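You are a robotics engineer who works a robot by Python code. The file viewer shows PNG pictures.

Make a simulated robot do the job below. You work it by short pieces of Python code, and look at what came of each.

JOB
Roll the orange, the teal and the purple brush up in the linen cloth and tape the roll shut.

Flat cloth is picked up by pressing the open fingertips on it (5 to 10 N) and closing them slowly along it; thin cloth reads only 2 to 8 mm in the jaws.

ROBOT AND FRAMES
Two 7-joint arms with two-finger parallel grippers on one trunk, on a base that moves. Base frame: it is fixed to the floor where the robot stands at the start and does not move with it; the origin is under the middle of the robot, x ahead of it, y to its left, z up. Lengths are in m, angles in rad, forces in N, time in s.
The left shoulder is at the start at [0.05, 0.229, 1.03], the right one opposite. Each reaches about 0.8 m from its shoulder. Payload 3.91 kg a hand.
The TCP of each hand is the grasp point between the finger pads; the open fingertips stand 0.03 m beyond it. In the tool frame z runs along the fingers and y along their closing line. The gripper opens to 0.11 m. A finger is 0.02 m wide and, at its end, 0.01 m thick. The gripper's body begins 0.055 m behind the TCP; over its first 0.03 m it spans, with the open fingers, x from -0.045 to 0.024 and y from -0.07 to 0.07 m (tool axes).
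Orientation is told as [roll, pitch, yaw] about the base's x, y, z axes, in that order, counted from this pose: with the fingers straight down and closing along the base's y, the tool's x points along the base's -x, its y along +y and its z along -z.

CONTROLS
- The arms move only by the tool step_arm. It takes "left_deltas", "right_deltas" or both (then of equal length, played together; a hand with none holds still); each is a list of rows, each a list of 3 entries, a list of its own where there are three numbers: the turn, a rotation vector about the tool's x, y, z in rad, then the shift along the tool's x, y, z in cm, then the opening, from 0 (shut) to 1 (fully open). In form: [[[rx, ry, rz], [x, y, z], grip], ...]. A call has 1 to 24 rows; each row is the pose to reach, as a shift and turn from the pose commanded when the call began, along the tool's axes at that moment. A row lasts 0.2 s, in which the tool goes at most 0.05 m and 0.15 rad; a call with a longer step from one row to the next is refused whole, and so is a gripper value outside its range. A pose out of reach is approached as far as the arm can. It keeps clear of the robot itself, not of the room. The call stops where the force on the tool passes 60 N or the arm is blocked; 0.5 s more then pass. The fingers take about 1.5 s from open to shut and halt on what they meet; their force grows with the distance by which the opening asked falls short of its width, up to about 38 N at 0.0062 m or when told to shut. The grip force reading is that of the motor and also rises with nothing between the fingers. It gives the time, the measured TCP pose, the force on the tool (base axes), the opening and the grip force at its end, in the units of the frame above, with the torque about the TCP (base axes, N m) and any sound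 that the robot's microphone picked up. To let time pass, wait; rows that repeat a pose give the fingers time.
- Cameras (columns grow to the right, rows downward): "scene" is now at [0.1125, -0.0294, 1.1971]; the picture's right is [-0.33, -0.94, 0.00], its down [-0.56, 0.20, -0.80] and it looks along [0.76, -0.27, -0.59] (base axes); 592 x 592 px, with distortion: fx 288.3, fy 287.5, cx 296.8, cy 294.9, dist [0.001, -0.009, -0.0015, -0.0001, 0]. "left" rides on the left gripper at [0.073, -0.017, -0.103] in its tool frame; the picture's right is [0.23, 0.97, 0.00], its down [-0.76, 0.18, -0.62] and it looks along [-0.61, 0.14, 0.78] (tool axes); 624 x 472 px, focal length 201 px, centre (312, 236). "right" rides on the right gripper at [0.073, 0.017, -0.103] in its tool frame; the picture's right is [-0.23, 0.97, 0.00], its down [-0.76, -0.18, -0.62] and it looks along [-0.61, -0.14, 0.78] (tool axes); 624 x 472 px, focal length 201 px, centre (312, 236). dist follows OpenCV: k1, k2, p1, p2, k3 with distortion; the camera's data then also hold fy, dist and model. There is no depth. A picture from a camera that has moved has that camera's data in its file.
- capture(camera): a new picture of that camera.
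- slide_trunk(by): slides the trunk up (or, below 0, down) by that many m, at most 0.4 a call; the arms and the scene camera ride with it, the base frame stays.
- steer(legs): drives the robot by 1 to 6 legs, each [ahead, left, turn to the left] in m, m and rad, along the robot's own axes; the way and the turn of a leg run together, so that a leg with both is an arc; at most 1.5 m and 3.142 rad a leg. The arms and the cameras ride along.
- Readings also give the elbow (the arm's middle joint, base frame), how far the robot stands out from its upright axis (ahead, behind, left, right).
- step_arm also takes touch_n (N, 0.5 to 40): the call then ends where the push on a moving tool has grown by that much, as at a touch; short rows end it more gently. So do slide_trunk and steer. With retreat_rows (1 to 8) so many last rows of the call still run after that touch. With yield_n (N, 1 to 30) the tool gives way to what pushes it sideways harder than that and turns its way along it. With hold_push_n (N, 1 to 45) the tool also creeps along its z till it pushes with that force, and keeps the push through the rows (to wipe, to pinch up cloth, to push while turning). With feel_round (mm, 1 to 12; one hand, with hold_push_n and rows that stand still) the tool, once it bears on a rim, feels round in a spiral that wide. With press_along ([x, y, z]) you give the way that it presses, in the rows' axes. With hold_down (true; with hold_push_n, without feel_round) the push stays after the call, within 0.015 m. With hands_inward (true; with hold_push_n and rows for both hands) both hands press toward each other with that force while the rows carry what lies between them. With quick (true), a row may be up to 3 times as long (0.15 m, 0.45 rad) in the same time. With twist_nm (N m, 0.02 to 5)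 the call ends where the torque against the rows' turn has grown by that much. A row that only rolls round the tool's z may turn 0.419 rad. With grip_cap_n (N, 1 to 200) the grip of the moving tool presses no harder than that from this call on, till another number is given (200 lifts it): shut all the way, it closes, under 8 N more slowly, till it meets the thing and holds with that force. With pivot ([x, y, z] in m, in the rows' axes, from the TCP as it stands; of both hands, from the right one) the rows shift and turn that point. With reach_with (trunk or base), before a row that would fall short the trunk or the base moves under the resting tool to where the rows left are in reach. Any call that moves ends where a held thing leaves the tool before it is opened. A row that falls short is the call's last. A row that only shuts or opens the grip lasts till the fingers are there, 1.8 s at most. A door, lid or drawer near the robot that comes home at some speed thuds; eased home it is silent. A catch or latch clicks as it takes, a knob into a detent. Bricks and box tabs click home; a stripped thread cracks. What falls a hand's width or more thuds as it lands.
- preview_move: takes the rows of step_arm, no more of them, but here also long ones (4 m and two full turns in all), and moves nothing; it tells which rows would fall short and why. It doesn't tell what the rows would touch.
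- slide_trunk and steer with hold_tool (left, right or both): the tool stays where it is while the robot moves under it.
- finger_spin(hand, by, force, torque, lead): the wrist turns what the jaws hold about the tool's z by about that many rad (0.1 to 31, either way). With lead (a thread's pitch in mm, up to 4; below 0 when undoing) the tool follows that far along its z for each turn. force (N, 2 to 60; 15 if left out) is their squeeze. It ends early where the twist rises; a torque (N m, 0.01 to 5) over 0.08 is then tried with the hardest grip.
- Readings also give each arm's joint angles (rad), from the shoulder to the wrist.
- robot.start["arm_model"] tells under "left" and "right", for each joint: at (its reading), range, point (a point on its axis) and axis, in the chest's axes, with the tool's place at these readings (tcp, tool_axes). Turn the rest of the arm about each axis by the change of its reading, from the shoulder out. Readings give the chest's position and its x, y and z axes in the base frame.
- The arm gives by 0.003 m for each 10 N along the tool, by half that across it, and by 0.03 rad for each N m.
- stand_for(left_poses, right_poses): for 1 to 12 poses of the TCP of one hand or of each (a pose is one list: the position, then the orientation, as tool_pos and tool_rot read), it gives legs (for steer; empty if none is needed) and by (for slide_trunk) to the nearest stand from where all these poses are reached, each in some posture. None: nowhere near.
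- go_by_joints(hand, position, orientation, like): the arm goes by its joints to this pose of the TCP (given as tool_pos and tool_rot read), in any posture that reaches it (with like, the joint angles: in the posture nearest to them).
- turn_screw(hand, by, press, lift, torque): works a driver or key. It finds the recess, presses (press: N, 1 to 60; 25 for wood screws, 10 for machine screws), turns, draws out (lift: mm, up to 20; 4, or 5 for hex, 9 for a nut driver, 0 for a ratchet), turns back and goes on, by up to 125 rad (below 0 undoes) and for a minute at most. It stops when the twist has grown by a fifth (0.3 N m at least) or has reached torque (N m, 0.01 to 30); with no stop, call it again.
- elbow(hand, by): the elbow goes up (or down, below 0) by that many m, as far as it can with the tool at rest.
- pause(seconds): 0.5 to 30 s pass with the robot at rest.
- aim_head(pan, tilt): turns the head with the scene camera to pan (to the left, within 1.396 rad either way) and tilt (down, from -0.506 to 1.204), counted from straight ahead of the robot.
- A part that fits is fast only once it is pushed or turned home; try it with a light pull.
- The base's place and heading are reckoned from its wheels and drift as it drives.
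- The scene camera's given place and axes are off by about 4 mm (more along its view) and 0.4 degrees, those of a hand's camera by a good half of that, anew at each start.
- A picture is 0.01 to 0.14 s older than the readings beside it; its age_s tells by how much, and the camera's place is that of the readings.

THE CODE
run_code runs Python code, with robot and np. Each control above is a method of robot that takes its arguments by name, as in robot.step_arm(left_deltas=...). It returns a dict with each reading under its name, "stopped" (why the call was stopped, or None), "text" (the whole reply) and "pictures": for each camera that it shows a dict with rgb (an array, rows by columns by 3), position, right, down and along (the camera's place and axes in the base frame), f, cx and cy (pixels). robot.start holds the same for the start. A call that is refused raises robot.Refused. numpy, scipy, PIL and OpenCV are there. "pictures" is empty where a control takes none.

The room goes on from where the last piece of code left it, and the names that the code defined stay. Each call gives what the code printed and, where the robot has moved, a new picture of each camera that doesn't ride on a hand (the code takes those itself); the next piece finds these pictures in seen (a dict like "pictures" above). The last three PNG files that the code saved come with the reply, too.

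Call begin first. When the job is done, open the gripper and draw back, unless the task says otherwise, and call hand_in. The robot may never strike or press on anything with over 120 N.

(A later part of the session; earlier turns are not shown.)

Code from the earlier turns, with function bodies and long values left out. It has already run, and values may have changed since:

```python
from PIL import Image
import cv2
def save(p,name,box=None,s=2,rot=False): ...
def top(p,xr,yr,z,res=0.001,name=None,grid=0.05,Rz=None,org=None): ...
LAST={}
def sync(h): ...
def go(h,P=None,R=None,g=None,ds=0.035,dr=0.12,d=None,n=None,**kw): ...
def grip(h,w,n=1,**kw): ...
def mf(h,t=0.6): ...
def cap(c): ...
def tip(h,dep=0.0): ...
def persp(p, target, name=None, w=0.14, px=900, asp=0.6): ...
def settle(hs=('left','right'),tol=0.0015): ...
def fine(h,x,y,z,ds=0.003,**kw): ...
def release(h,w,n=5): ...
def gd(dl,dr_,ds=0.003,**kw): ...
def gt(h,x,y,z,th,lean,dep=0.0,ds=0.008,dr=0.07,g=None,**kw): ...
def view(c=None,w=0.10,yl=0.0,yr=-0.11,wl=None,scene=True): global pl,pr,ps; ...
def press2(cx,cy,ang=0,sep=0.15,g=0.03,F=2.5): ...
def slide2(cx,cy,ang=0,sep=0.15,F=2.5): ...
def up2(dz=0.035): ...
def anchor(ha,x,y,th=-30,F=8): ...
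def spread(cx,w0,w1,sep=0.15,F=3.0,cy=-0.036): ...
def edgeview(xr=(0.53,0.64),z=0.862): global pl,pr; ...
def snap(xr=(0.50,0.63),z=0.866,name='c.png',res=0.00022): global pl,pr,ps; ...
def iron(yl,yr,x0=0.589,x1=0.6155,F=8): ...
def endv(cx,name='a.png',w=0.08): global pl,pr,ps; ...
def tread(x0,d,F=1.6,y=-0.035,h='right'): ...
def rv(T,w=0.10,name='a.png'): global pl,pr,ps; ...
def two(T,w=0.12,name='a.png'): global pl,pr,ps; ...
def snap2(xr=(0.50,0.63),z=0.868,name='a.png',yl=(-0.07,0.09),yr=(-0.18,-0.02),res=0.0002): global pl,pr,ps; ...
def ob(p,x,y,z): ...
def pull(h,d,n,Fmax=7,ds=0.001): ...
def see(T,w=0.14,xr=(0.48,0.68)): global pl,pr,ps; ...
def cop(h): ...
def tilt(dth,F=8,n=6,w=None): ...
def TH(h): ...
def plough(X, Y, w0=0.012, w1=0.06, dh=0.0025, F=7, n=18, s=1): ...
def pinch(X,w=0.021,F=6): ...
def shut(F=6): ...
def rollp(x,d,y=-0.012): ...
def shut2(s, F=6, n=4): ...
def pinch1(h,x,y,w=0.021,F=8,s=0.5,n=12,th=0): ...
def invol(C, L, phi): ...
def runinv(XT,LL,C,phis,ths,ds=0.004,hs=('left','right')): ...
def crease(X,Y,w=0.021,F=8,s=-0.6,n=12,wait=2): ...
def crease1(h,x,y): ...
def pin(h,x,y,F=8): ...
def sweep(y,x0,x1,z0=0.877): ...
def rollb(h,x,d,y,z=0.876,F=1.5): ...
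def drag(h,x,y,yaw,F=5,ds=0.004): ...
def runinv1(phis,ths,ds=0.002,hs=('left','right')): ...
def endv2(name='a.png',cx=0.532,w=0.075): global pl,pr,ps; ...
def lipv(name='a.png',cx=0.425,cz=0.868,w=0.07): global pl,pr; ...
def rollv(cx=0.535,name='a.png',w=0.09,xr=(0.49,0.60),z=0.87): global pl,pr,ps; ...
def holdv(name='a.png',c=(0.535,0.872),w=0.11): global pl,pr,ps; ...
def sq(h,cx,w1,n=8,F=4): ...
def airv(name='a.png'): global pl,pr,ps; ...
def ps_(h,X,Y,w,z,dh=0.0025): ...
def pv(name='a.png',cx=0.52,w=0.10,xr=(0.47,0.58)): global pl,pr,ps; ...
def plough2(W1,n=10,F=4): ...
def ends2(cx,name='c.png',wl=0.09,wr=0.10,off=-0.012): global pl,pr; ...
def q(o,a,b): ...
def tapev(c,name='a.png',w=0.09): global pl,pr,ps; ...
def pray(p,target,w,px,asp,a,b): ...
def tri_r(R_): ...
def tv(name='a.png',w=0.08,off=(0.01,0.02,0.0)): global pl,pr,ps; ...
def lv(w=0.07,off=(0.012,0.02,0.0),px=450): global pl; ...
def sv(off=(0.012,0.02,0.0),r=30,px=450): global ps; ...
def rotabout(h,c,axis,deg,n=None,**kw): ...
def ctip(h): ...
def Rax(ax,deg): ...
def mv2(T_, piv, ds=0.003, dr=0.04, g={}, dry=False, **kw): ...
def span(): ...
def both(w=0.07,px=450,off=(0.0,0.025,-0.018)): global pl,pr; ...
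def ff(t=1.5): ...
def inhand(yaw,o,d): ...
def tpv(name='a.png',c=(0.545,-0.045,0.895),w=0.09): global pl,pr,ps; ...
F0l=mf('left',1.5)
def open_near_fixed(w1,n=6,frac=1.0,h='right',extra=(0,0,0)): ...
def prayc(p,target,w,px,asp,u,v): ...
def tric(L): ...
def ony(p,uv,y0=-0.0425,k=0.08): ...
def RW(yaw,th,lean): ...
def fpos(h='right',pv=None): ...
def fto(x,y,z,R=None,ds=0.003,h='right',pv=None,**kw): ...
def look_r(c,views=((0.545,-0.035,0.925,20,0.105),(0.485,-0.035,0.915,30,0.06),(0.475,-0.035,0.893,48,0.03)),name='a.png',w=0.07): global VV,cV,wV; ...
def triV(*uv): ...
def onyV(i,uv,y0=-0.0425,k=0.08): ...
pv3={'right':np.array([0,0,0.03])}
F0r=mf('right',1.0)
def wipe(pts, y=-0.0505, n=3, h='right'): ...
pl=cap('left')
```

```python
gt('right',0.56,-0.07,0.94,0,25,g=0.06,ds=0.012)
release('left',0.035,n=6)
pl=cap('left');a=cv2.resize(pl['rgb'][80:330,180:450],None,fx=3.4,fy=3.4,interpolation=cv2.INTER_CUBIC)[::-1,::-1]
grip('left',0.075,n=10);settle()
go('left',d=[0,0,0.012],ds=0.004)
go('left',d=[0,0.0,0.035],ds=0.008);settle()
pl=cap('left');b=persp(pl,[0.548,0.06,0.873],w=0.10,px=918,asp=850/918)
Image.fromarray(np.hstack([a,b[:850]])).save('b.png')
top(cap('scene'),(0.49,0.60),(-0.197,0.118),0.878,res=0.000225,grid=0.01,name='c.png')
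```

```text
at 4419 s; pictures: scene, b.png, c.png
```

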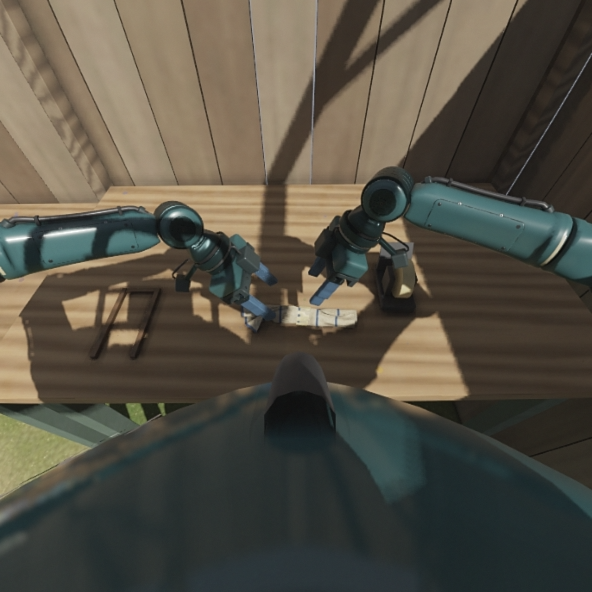

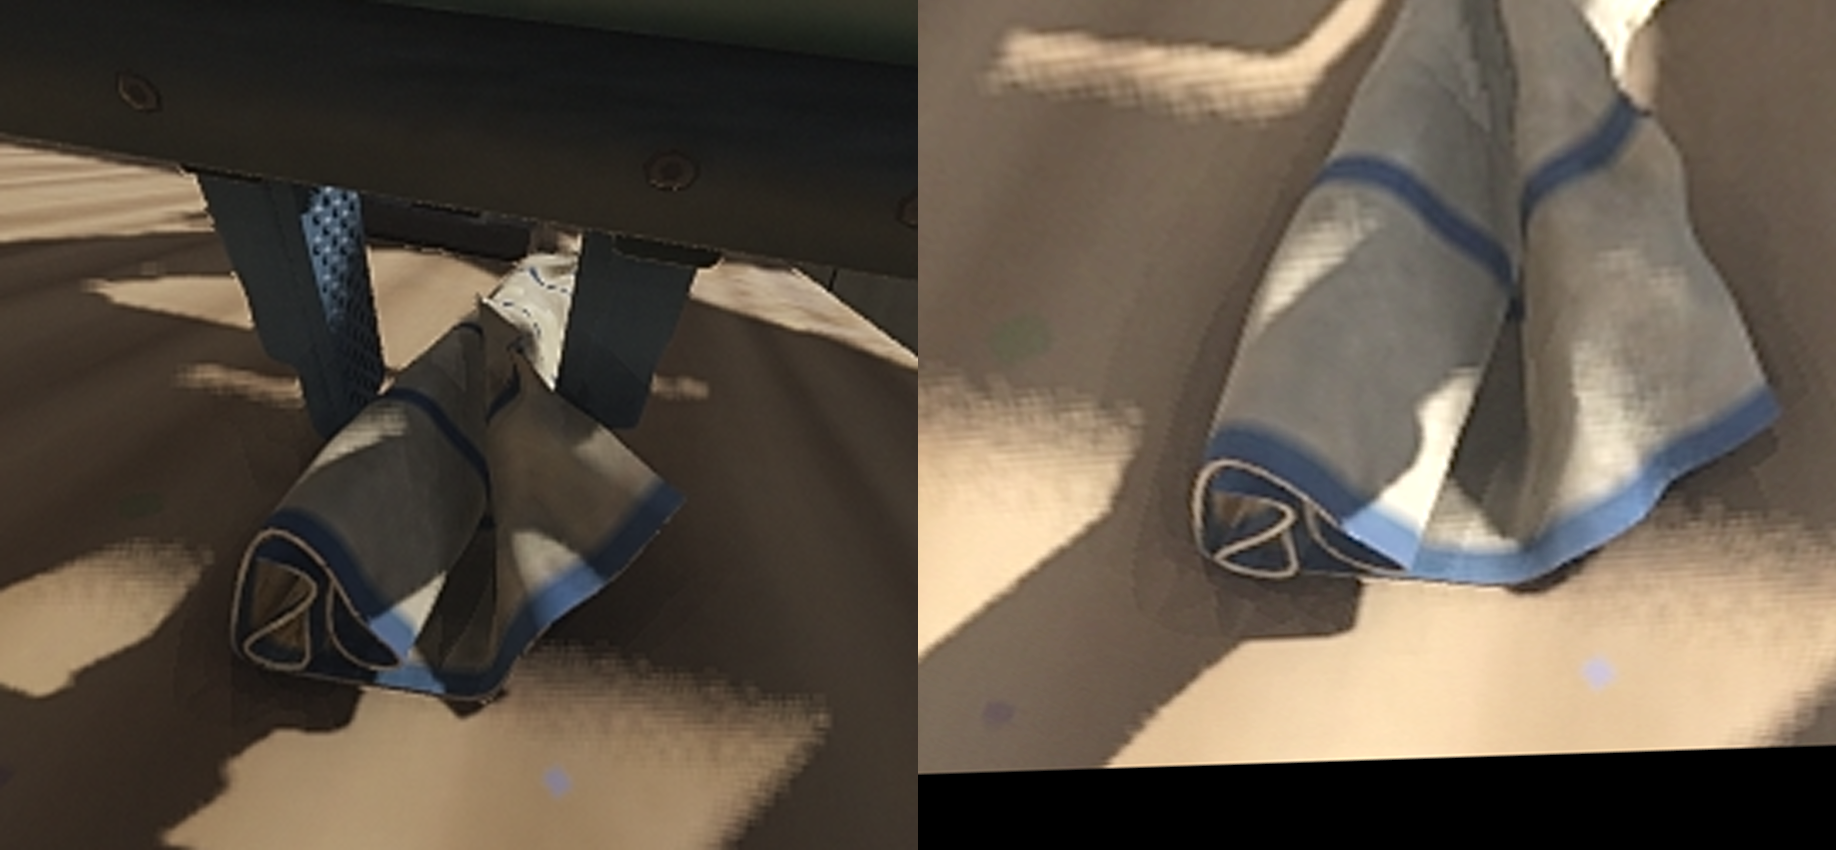

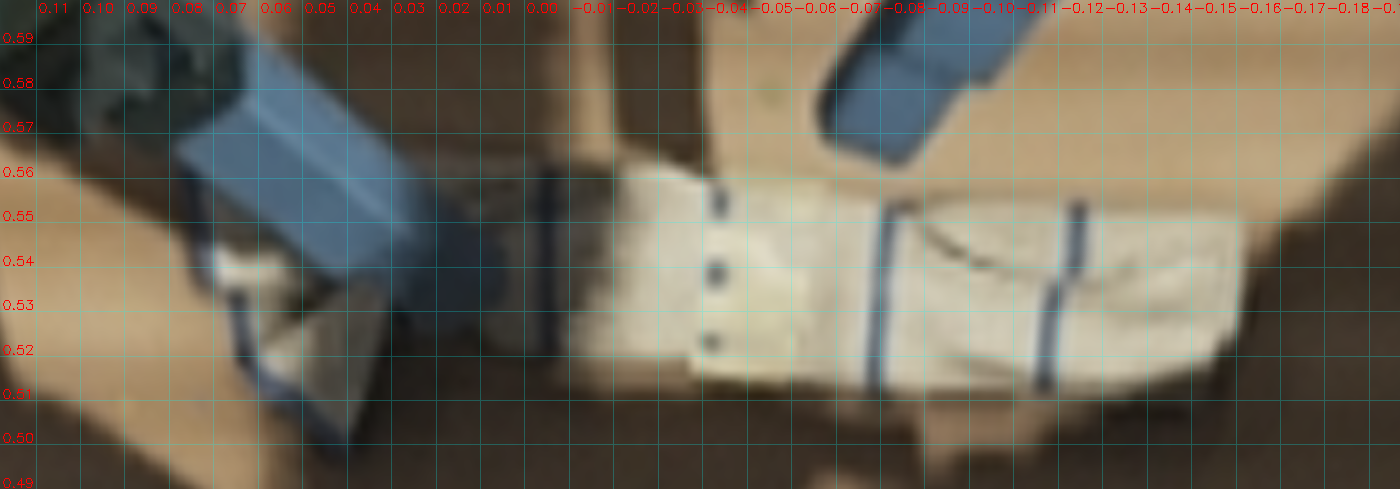

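```python
gt('right',0.54,-0.13,0.95,0,15,g=0.06,ds=0.015)
def look_l(c,views,name='a.png',w=0.09):
    global VV,cV,wV
    VV=[];cV=c;wV=w
    for x,y,z,ln,g in views:
        gt('left',x,y,z,0,ln,g=g,ds=0.012);settle();VV.append(cap('left'))
    Image.fromarray(np.hstack([persp(p,c,w=w,px=620,asp=1.0) for p in VV])).save(name)
look_l((0.538,0.055,0.873),((0.545,0.02,0.93,15,0.105),(0.50,0.05,0.925,45,0.105),(0.55,0.04,0.925,70,0.105)),w=0.10)
```

```text
at 4427 s; pictures: scene, a.png
```

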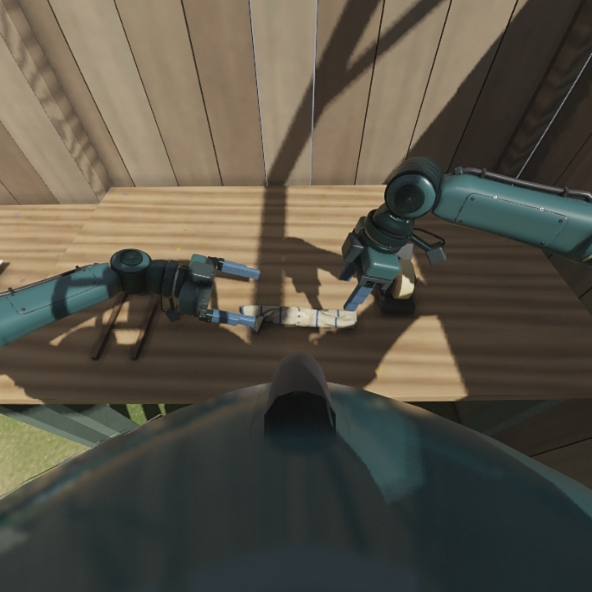

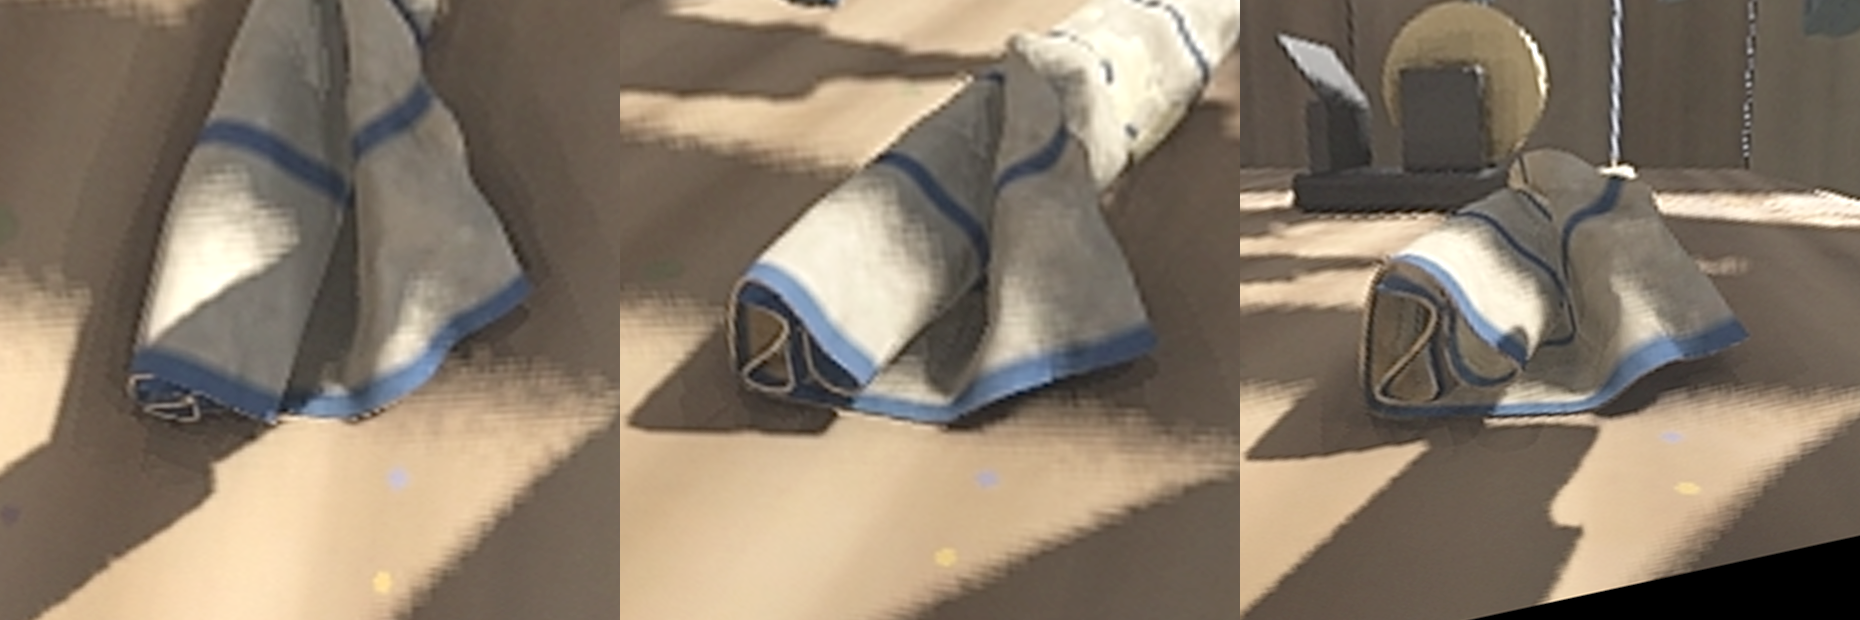

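```python
print('corner',triV((534,291),(1156,349),(1748,338)))
print('lip@stripe',triV((428,93),(1066,130),(1622,180)))
print('hinge',triV((378,412),(950,420),(1603,410)))
print('bodytop',triV((140,372),(748,278),(1390,262)))
print('bodynear',triV((278,417),(867,388),(1525,368)))
print('stripe far',triV((203,135),(880,160),(1460,215)))
print('stripe near',triV((347,200),(987,255),(1562,290)))
```

```text
corner (array([0.5031, 0.0411, 0.8655]), [0.001, 0.0006, 0.0006])
lip@stripe (array([0.526 , 0.0233, 0.8925]), [0.0004, 0.001, 0.0007])
hinge (array([0.5278, 0.0665, 0.8611]), [0.0035, 0.002, 0.0018])
bodytop (array([0.5595, 0.0738, 0.884 ]), [0.0004, 0.0004, 0.0005])
bodynear (array([0.5404, 0.0725, 0.8685]), [0.0007, 0.0005, 0.0002])
stripe far (array([0.5573, 0.0337, 0.8863]), [0.0022, 0.0007, 0.0016])
stripe near (array([0.5363, 0.0336, 0.8721]), [0.0005, 0.0001, 0.0006])
at 4427 s; pictures: none, as the robot has not moved
```

```python
gt('left',0.585,0.075,0.935,0,55,g=0.105,ds=0.012)
Rs=RW(-6,0,2)
mv2({'right':((0.5455,-0.0535,0.92),Rs)},pv3,ds=0.012,dr=0.08,g={'right':0.042/0.11});settle()
sync('right')
mv2({'right':((0.5455,-0.0535,0.88),Rs)},pv3,ds=0.006);settle()
fine('right',0.5455,-0.0535,0.878);F0r=mf('right',1.0);print(tip('right'),LAST['right_opening'])
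fine('right',0.5455,-0.0535,0.868,ds=0.002);print(tip('right'),mf('right')-F0r)
fine('right',0.5455,-0.0535,0.8635,ds=0.0015);print(tip('right'),mf('right')-F0r)
tpv('a.png',c=(0.545,-0.05,0.872),w=0.08)
```

```text
[ 0.5448 -0.0538  0.8782] 0.043
[ 0.545  -0.0524  0.8671] [-0.25 -0.38  0.04]
[ 0.5453 -0.0549  0.8646] [-0.17 -0.03 -0.32]
at 4439 s; pictures: scene, a.png
```

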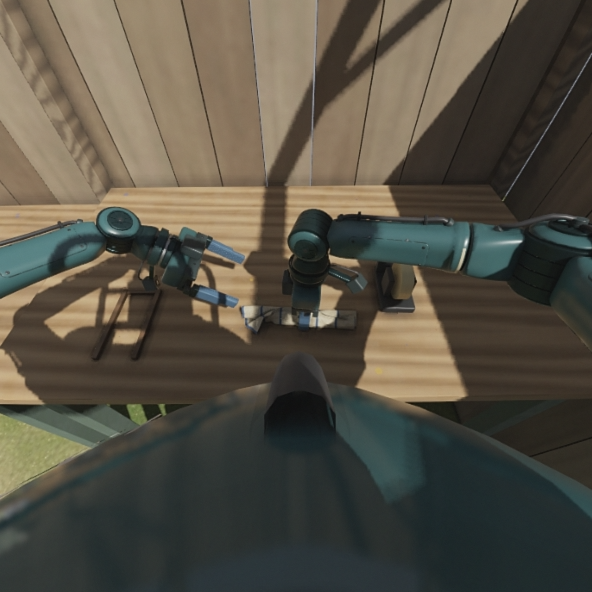

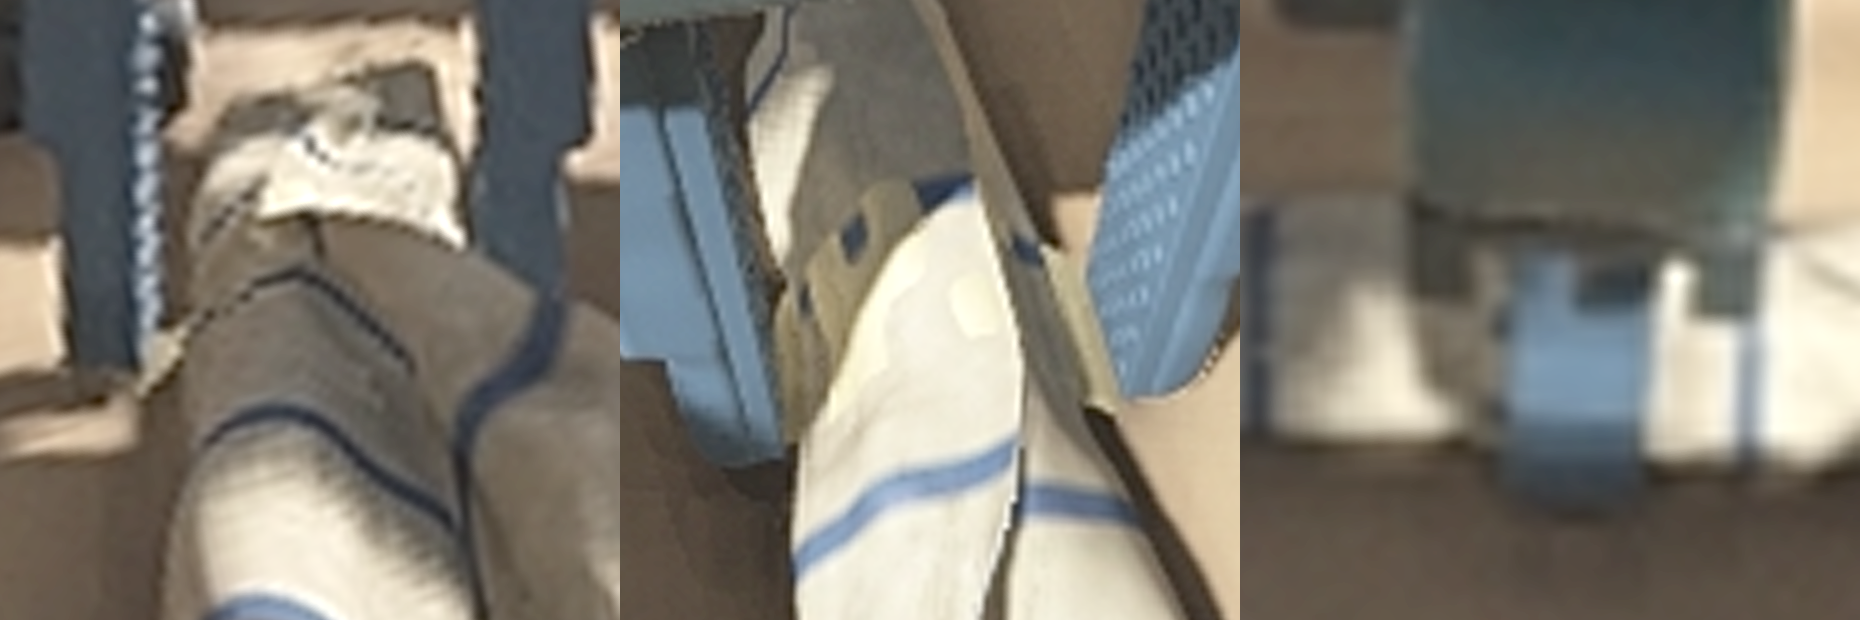

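```python
go('right',d=[0.0005,0,-0.002],ds=0.001);print(tip('right'),mf('right')-F0r)
sq('right',0.5445,0.032,n=8,F=3)
tpv('a.png',c=(0.545,-0.05,0.872),w=0.08)
sq('right',0.5445,0.024,n=8,F=3)
tpv('b.png',c=(0.545,-0.05,0.872),w=0.08)
```

```text
[ 0.5453 -0.055   0.8616] [-0.32 -0.19  1.69]
STOP: stopped in row 8 (right hand): the held thing left the tool; the commanded pose is now the
[ 0.5433 -0.0539  0.8625] 0.0318 0.3 [-0.7   0.19  0.5 ]
[ 0.5456 -0.0539  0.8632] 0.0242 0.3 [-0.02  0.12  0.27]
at 4455 s; pictures: scene, a.png, b.png
```

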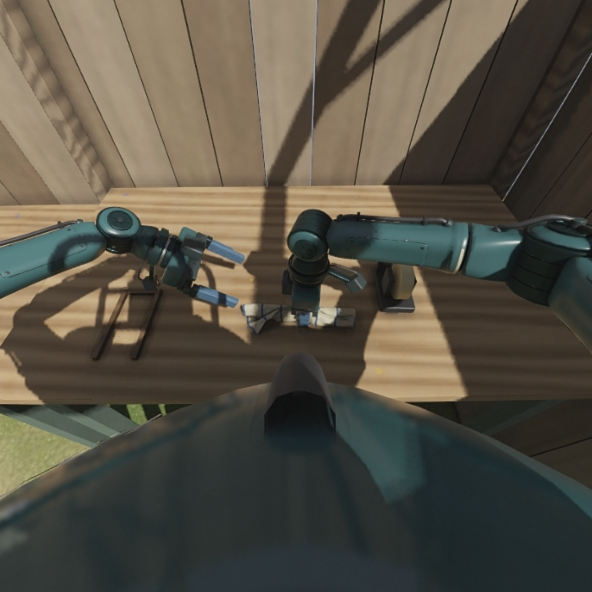

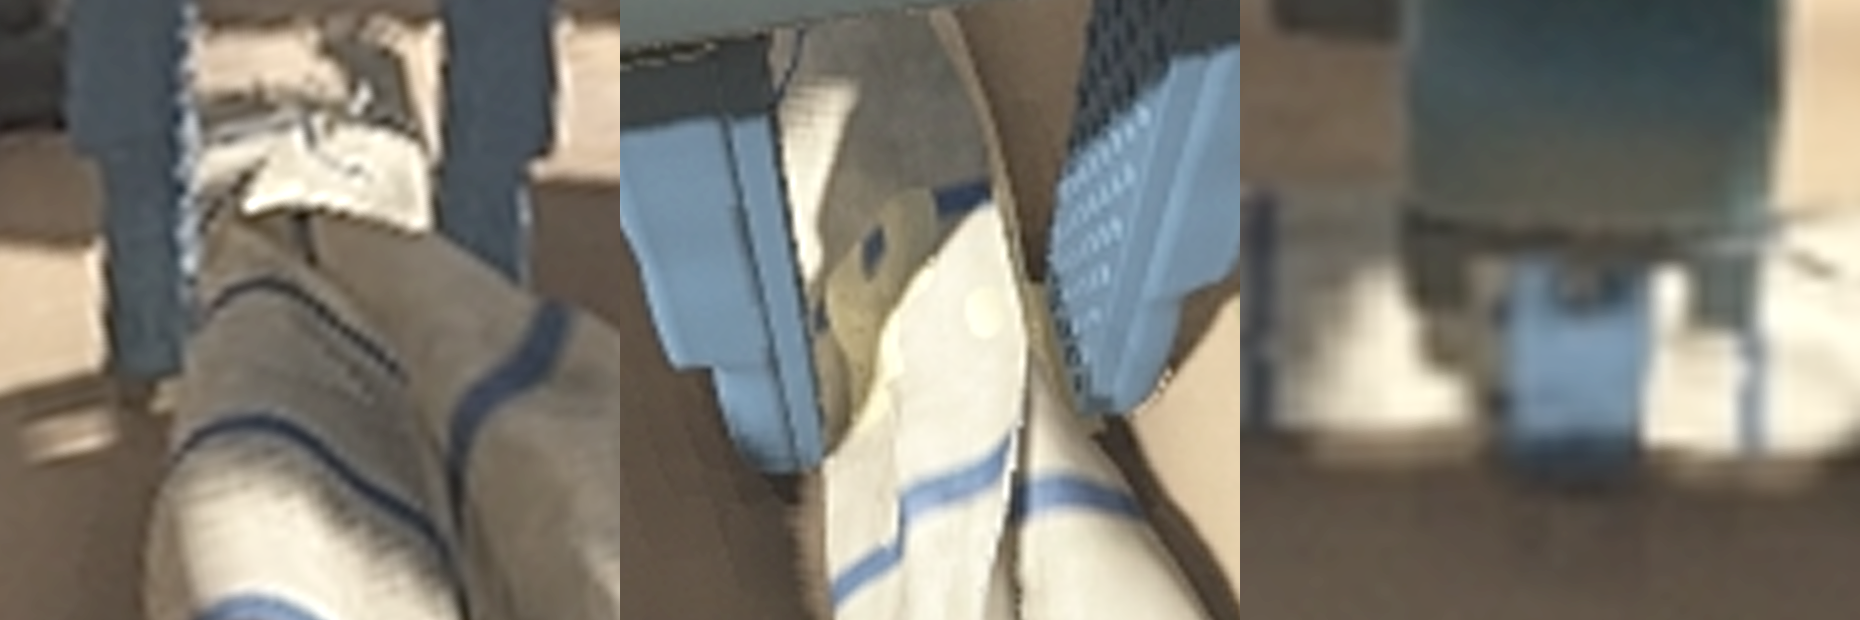

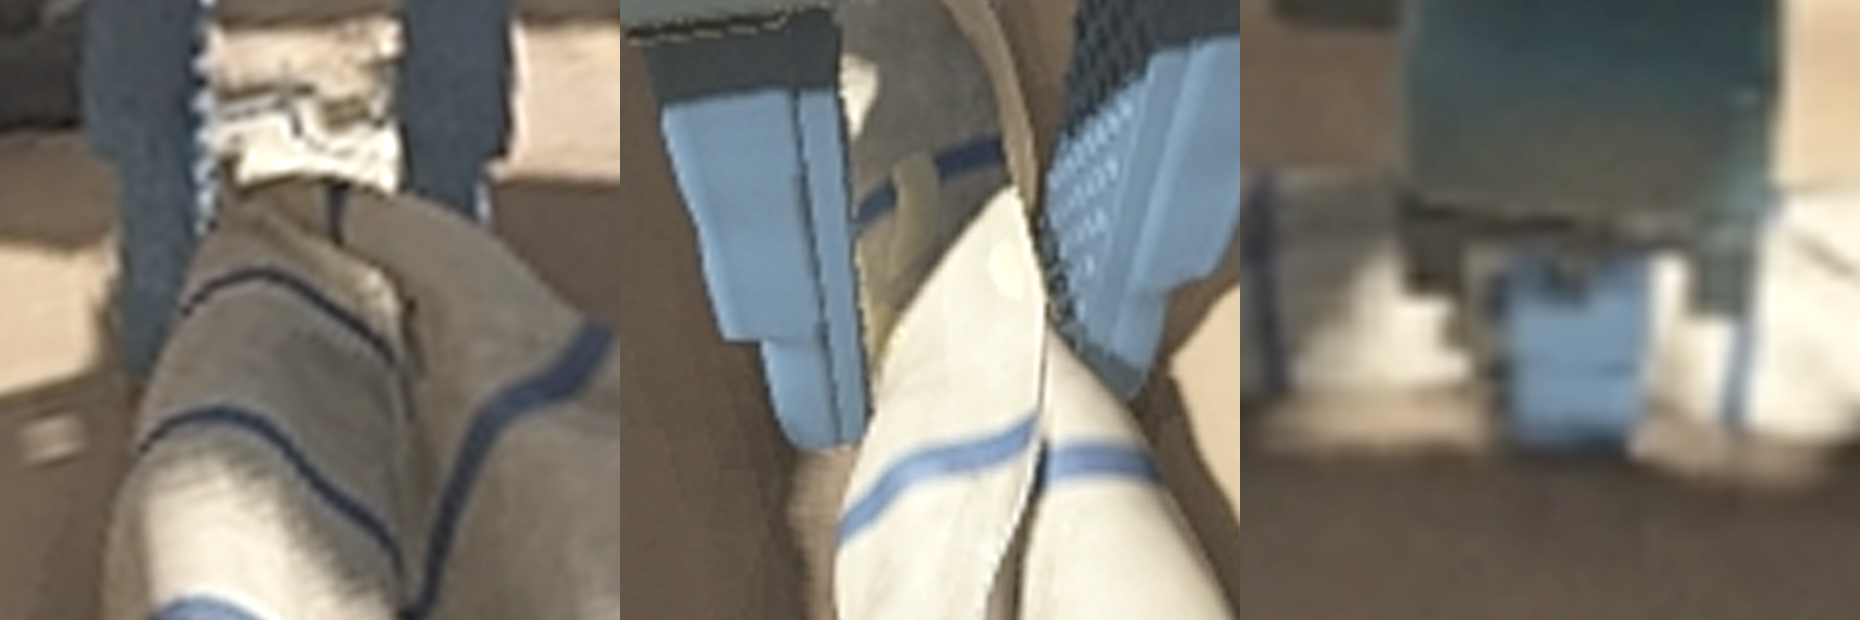

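```python
sq('right',0.5455,0.0185,n=6,F=3)
tpv('a.png',c=(0.545,-0.05,0.872),w=0.08)
```

```text
[ 0.5459 -0.0541  0.8632] 0.0206 5.4 [-0.26 -0.11  0.77]
at 4458 s; pictures: scene, a.png
```

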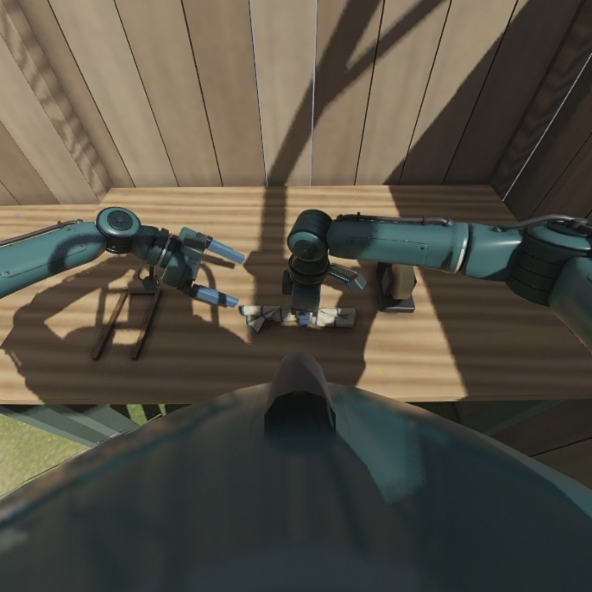

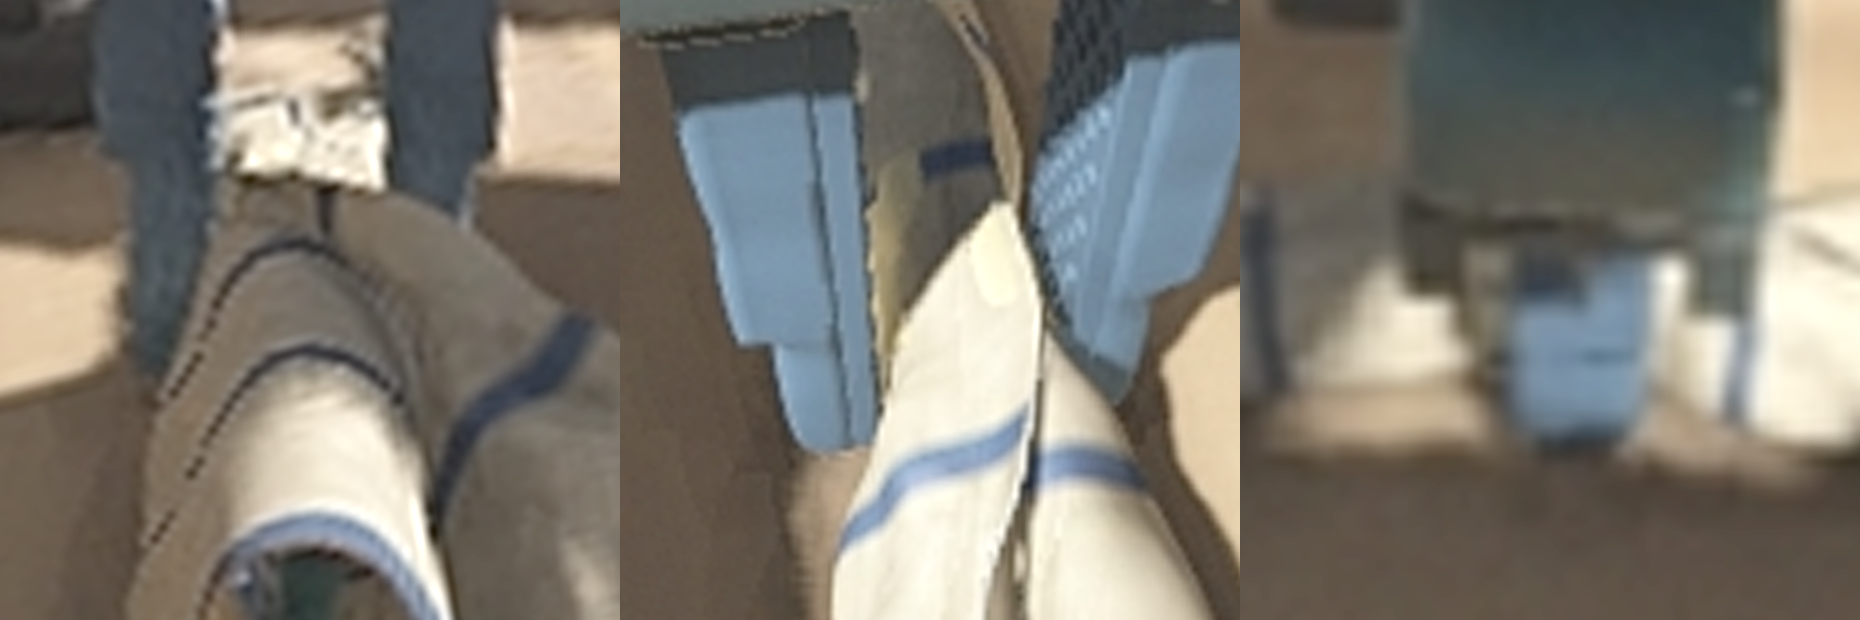

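```python
print(mf('right')-F0r,LAST['right_opening'],LAST['right_gripper_force'])
pl=cap('left');pr=cap('right');ps=cap('scene')
a=persp(pl,[0.548,0.07,0.877],w=0.09,px=700,asp=0.85)
b=persp(pr,[0.54,-0.14,0.875],w=0.09,px=700,asp=0.85)
Image.fromarray(np.vstack([np.hstack([a,b]),top(ps,(0.49,0.60),(-0.197,0.118),0.878,res=0.000225,grid=0.01)[:,:1400]])).save('a.png')
```

```text
[-0.19  0.11  0.59] 0.0206 5.5
at 4459 s; pictures: scene, a.png
```

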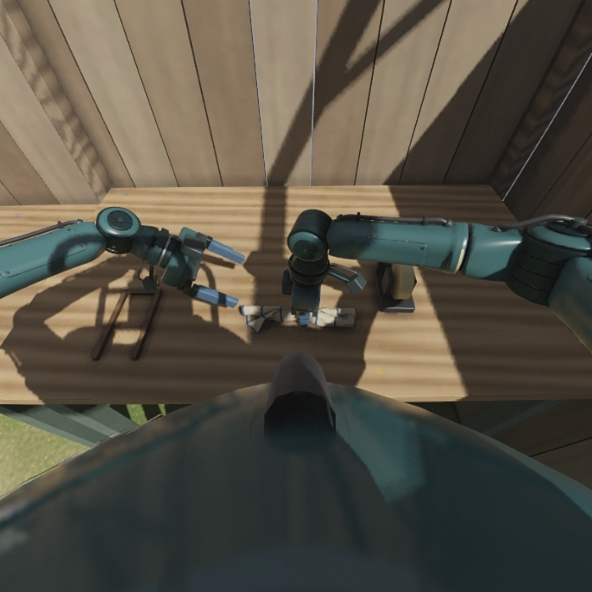

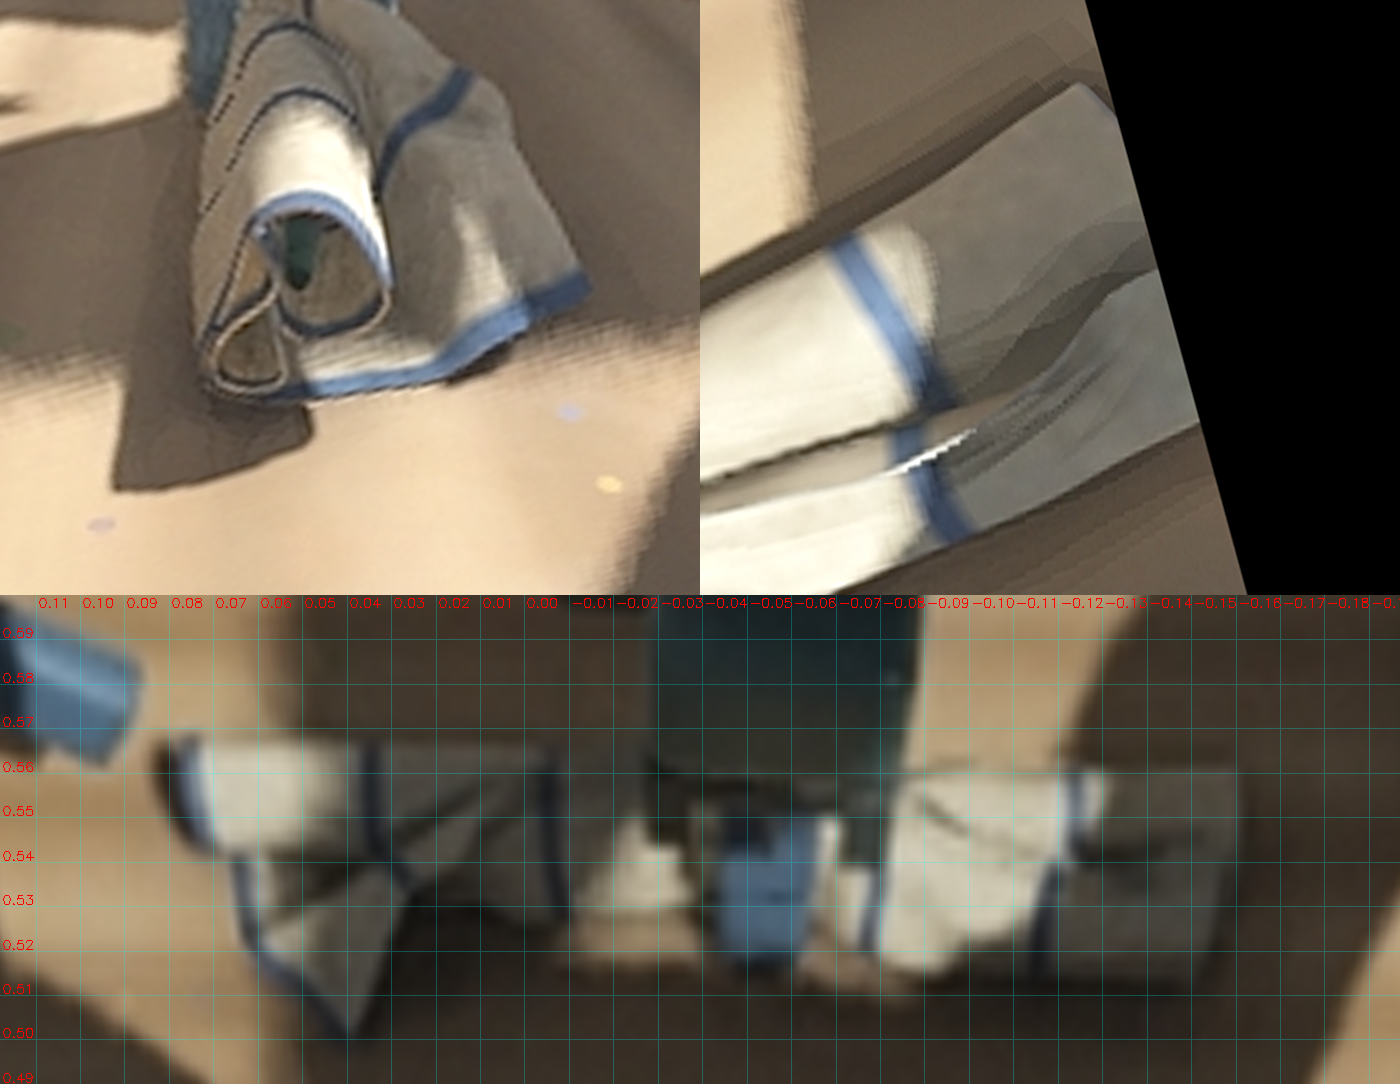

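```python
gt('left',0.62,0.03,0.925,0,68,g=0.03,ds=0.012);settle()
pl=cap('left');a=persp(pl,[0.555,-0.052,0.868],w=0.07,px=900,asp=0.7);print(pl['position'])
F1=mf('right',1.5)
for k in range(4):
    go('right',d=[0,0,0.0025],ds=0.00125);print(tip('right'),(mf('right',1.0)-F0r).round(2),LAST['right_opening'])
pl=cap('left');b=persp(pl,[0.555,-0.052,0.868],w=0.07,px=900,asp=0.7)
Image.fromarray(np.hstack([a,b])).save('a.png')
save(pl,'b.png',s=2,rot=True)
```

```text
[0.60075382 0.17752637 0.90789852]
[ 0.5458 -0.0538  0.8645] [-0.61 -0.27 -0.11] 0.021
[ 0.5464 -0.055   0.8661] [-0.28  0.07  0.03] 0.0183
STOP: stopped in row 2 (right hand): the held thing left the tool; the commanded pose is now the
[ 0.5467 -0.0551  0.8665] [ 0.07 -0.07  0.03] 0.0183
[ 0.5466 -0.0546  0.8686] [-0.24  0.08 -0.05] 0.0183
at 4473 s; pictures: scene, a.png, b.png
```

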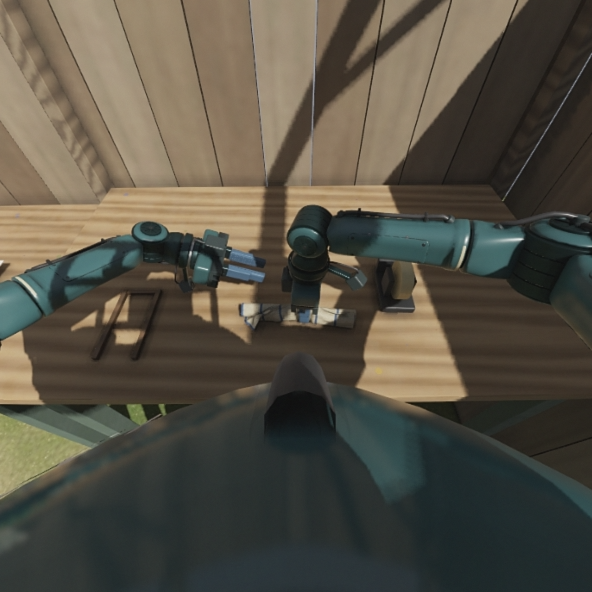

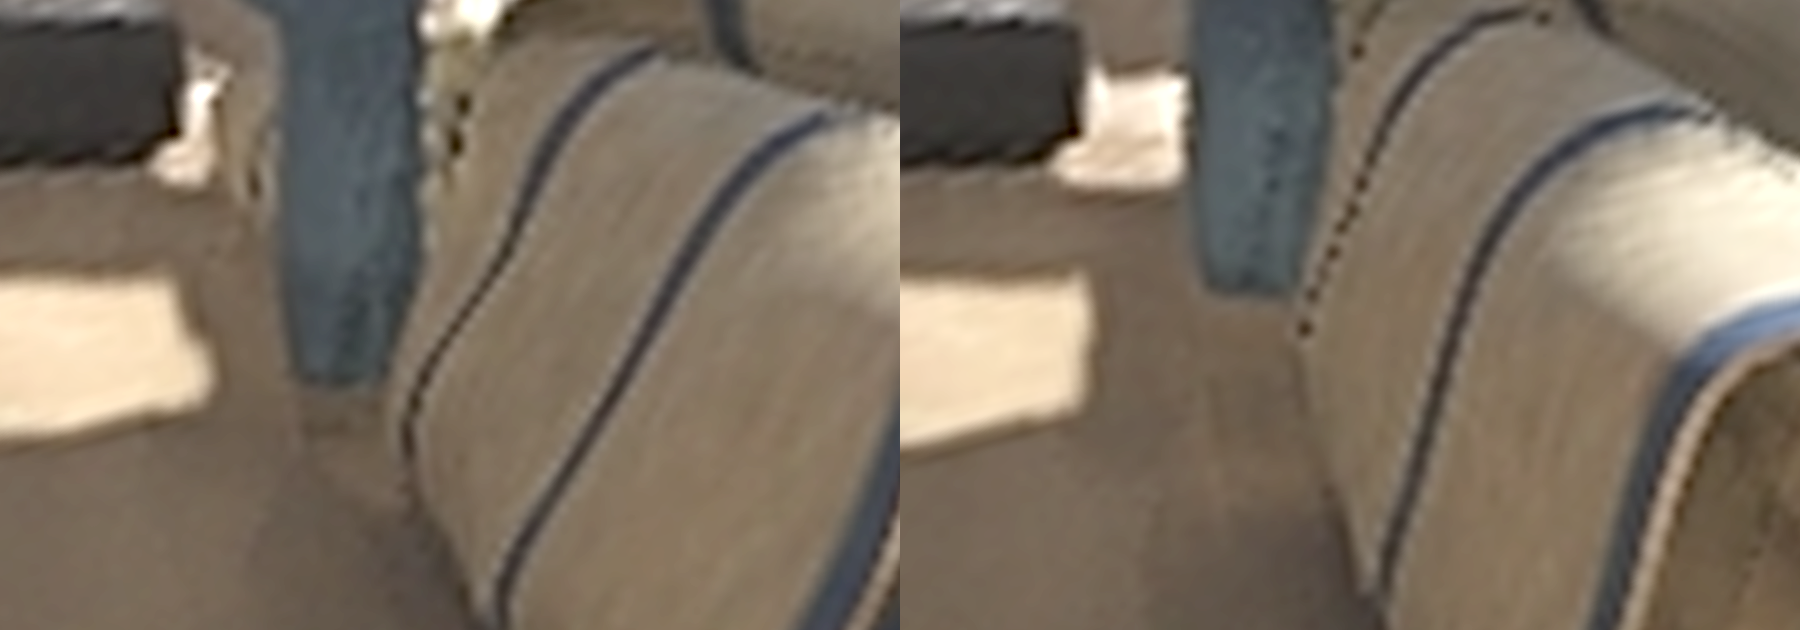

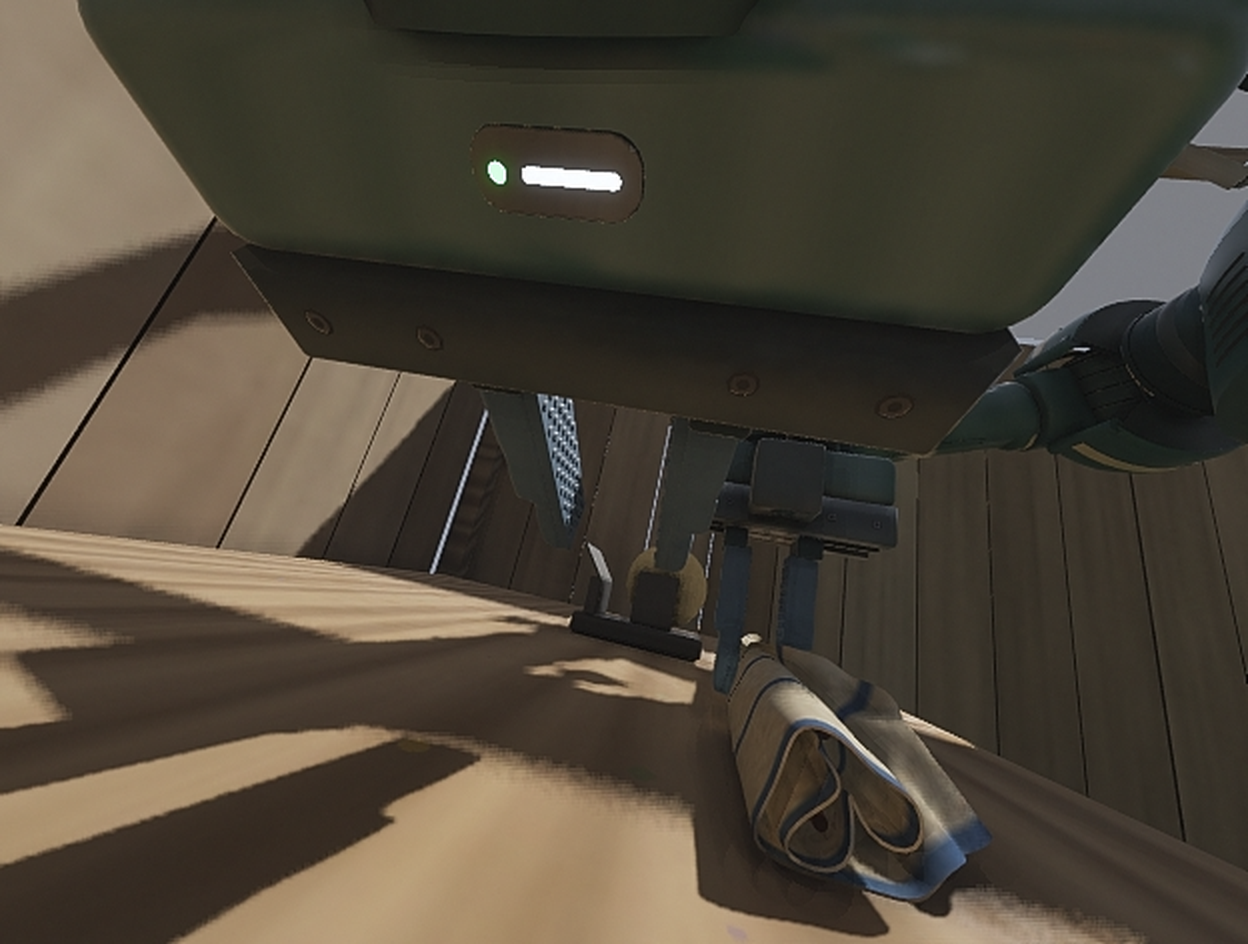

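```python
a=persp(pl,[0.552,0.075,0.874],w=0.065,px=900,asp=0.7)
fine('right',0.5466,-0.0546,0.864,ds=0.0015)
release('right',0.05,n=10)
go('right',d=[0,0,0.012],ds=0.003);print(mf('right')-F0r)
go('right',d=[0,0,0.045],ds=0.008)
Image.fromarray(a).save('a.png')
gt('left',0.60,0.05,0.94,0,55,g=0.105,ds=0.012)
gt('right',0.50,-0.12,0.95,0,25,g=0.105,ds=0.015)
ends2(0.548,wl=0.075,wr=0.085,off=0)
top(cap('scene'),(0.49,0.60),(-0.197,0.118),0.878,res=0.000225,grid=0.01,name='b.png')
```

```text
[-0.38 -0.29  0.12]
at 4489 s; pictures: scene, a.png, c.png, b.png
```

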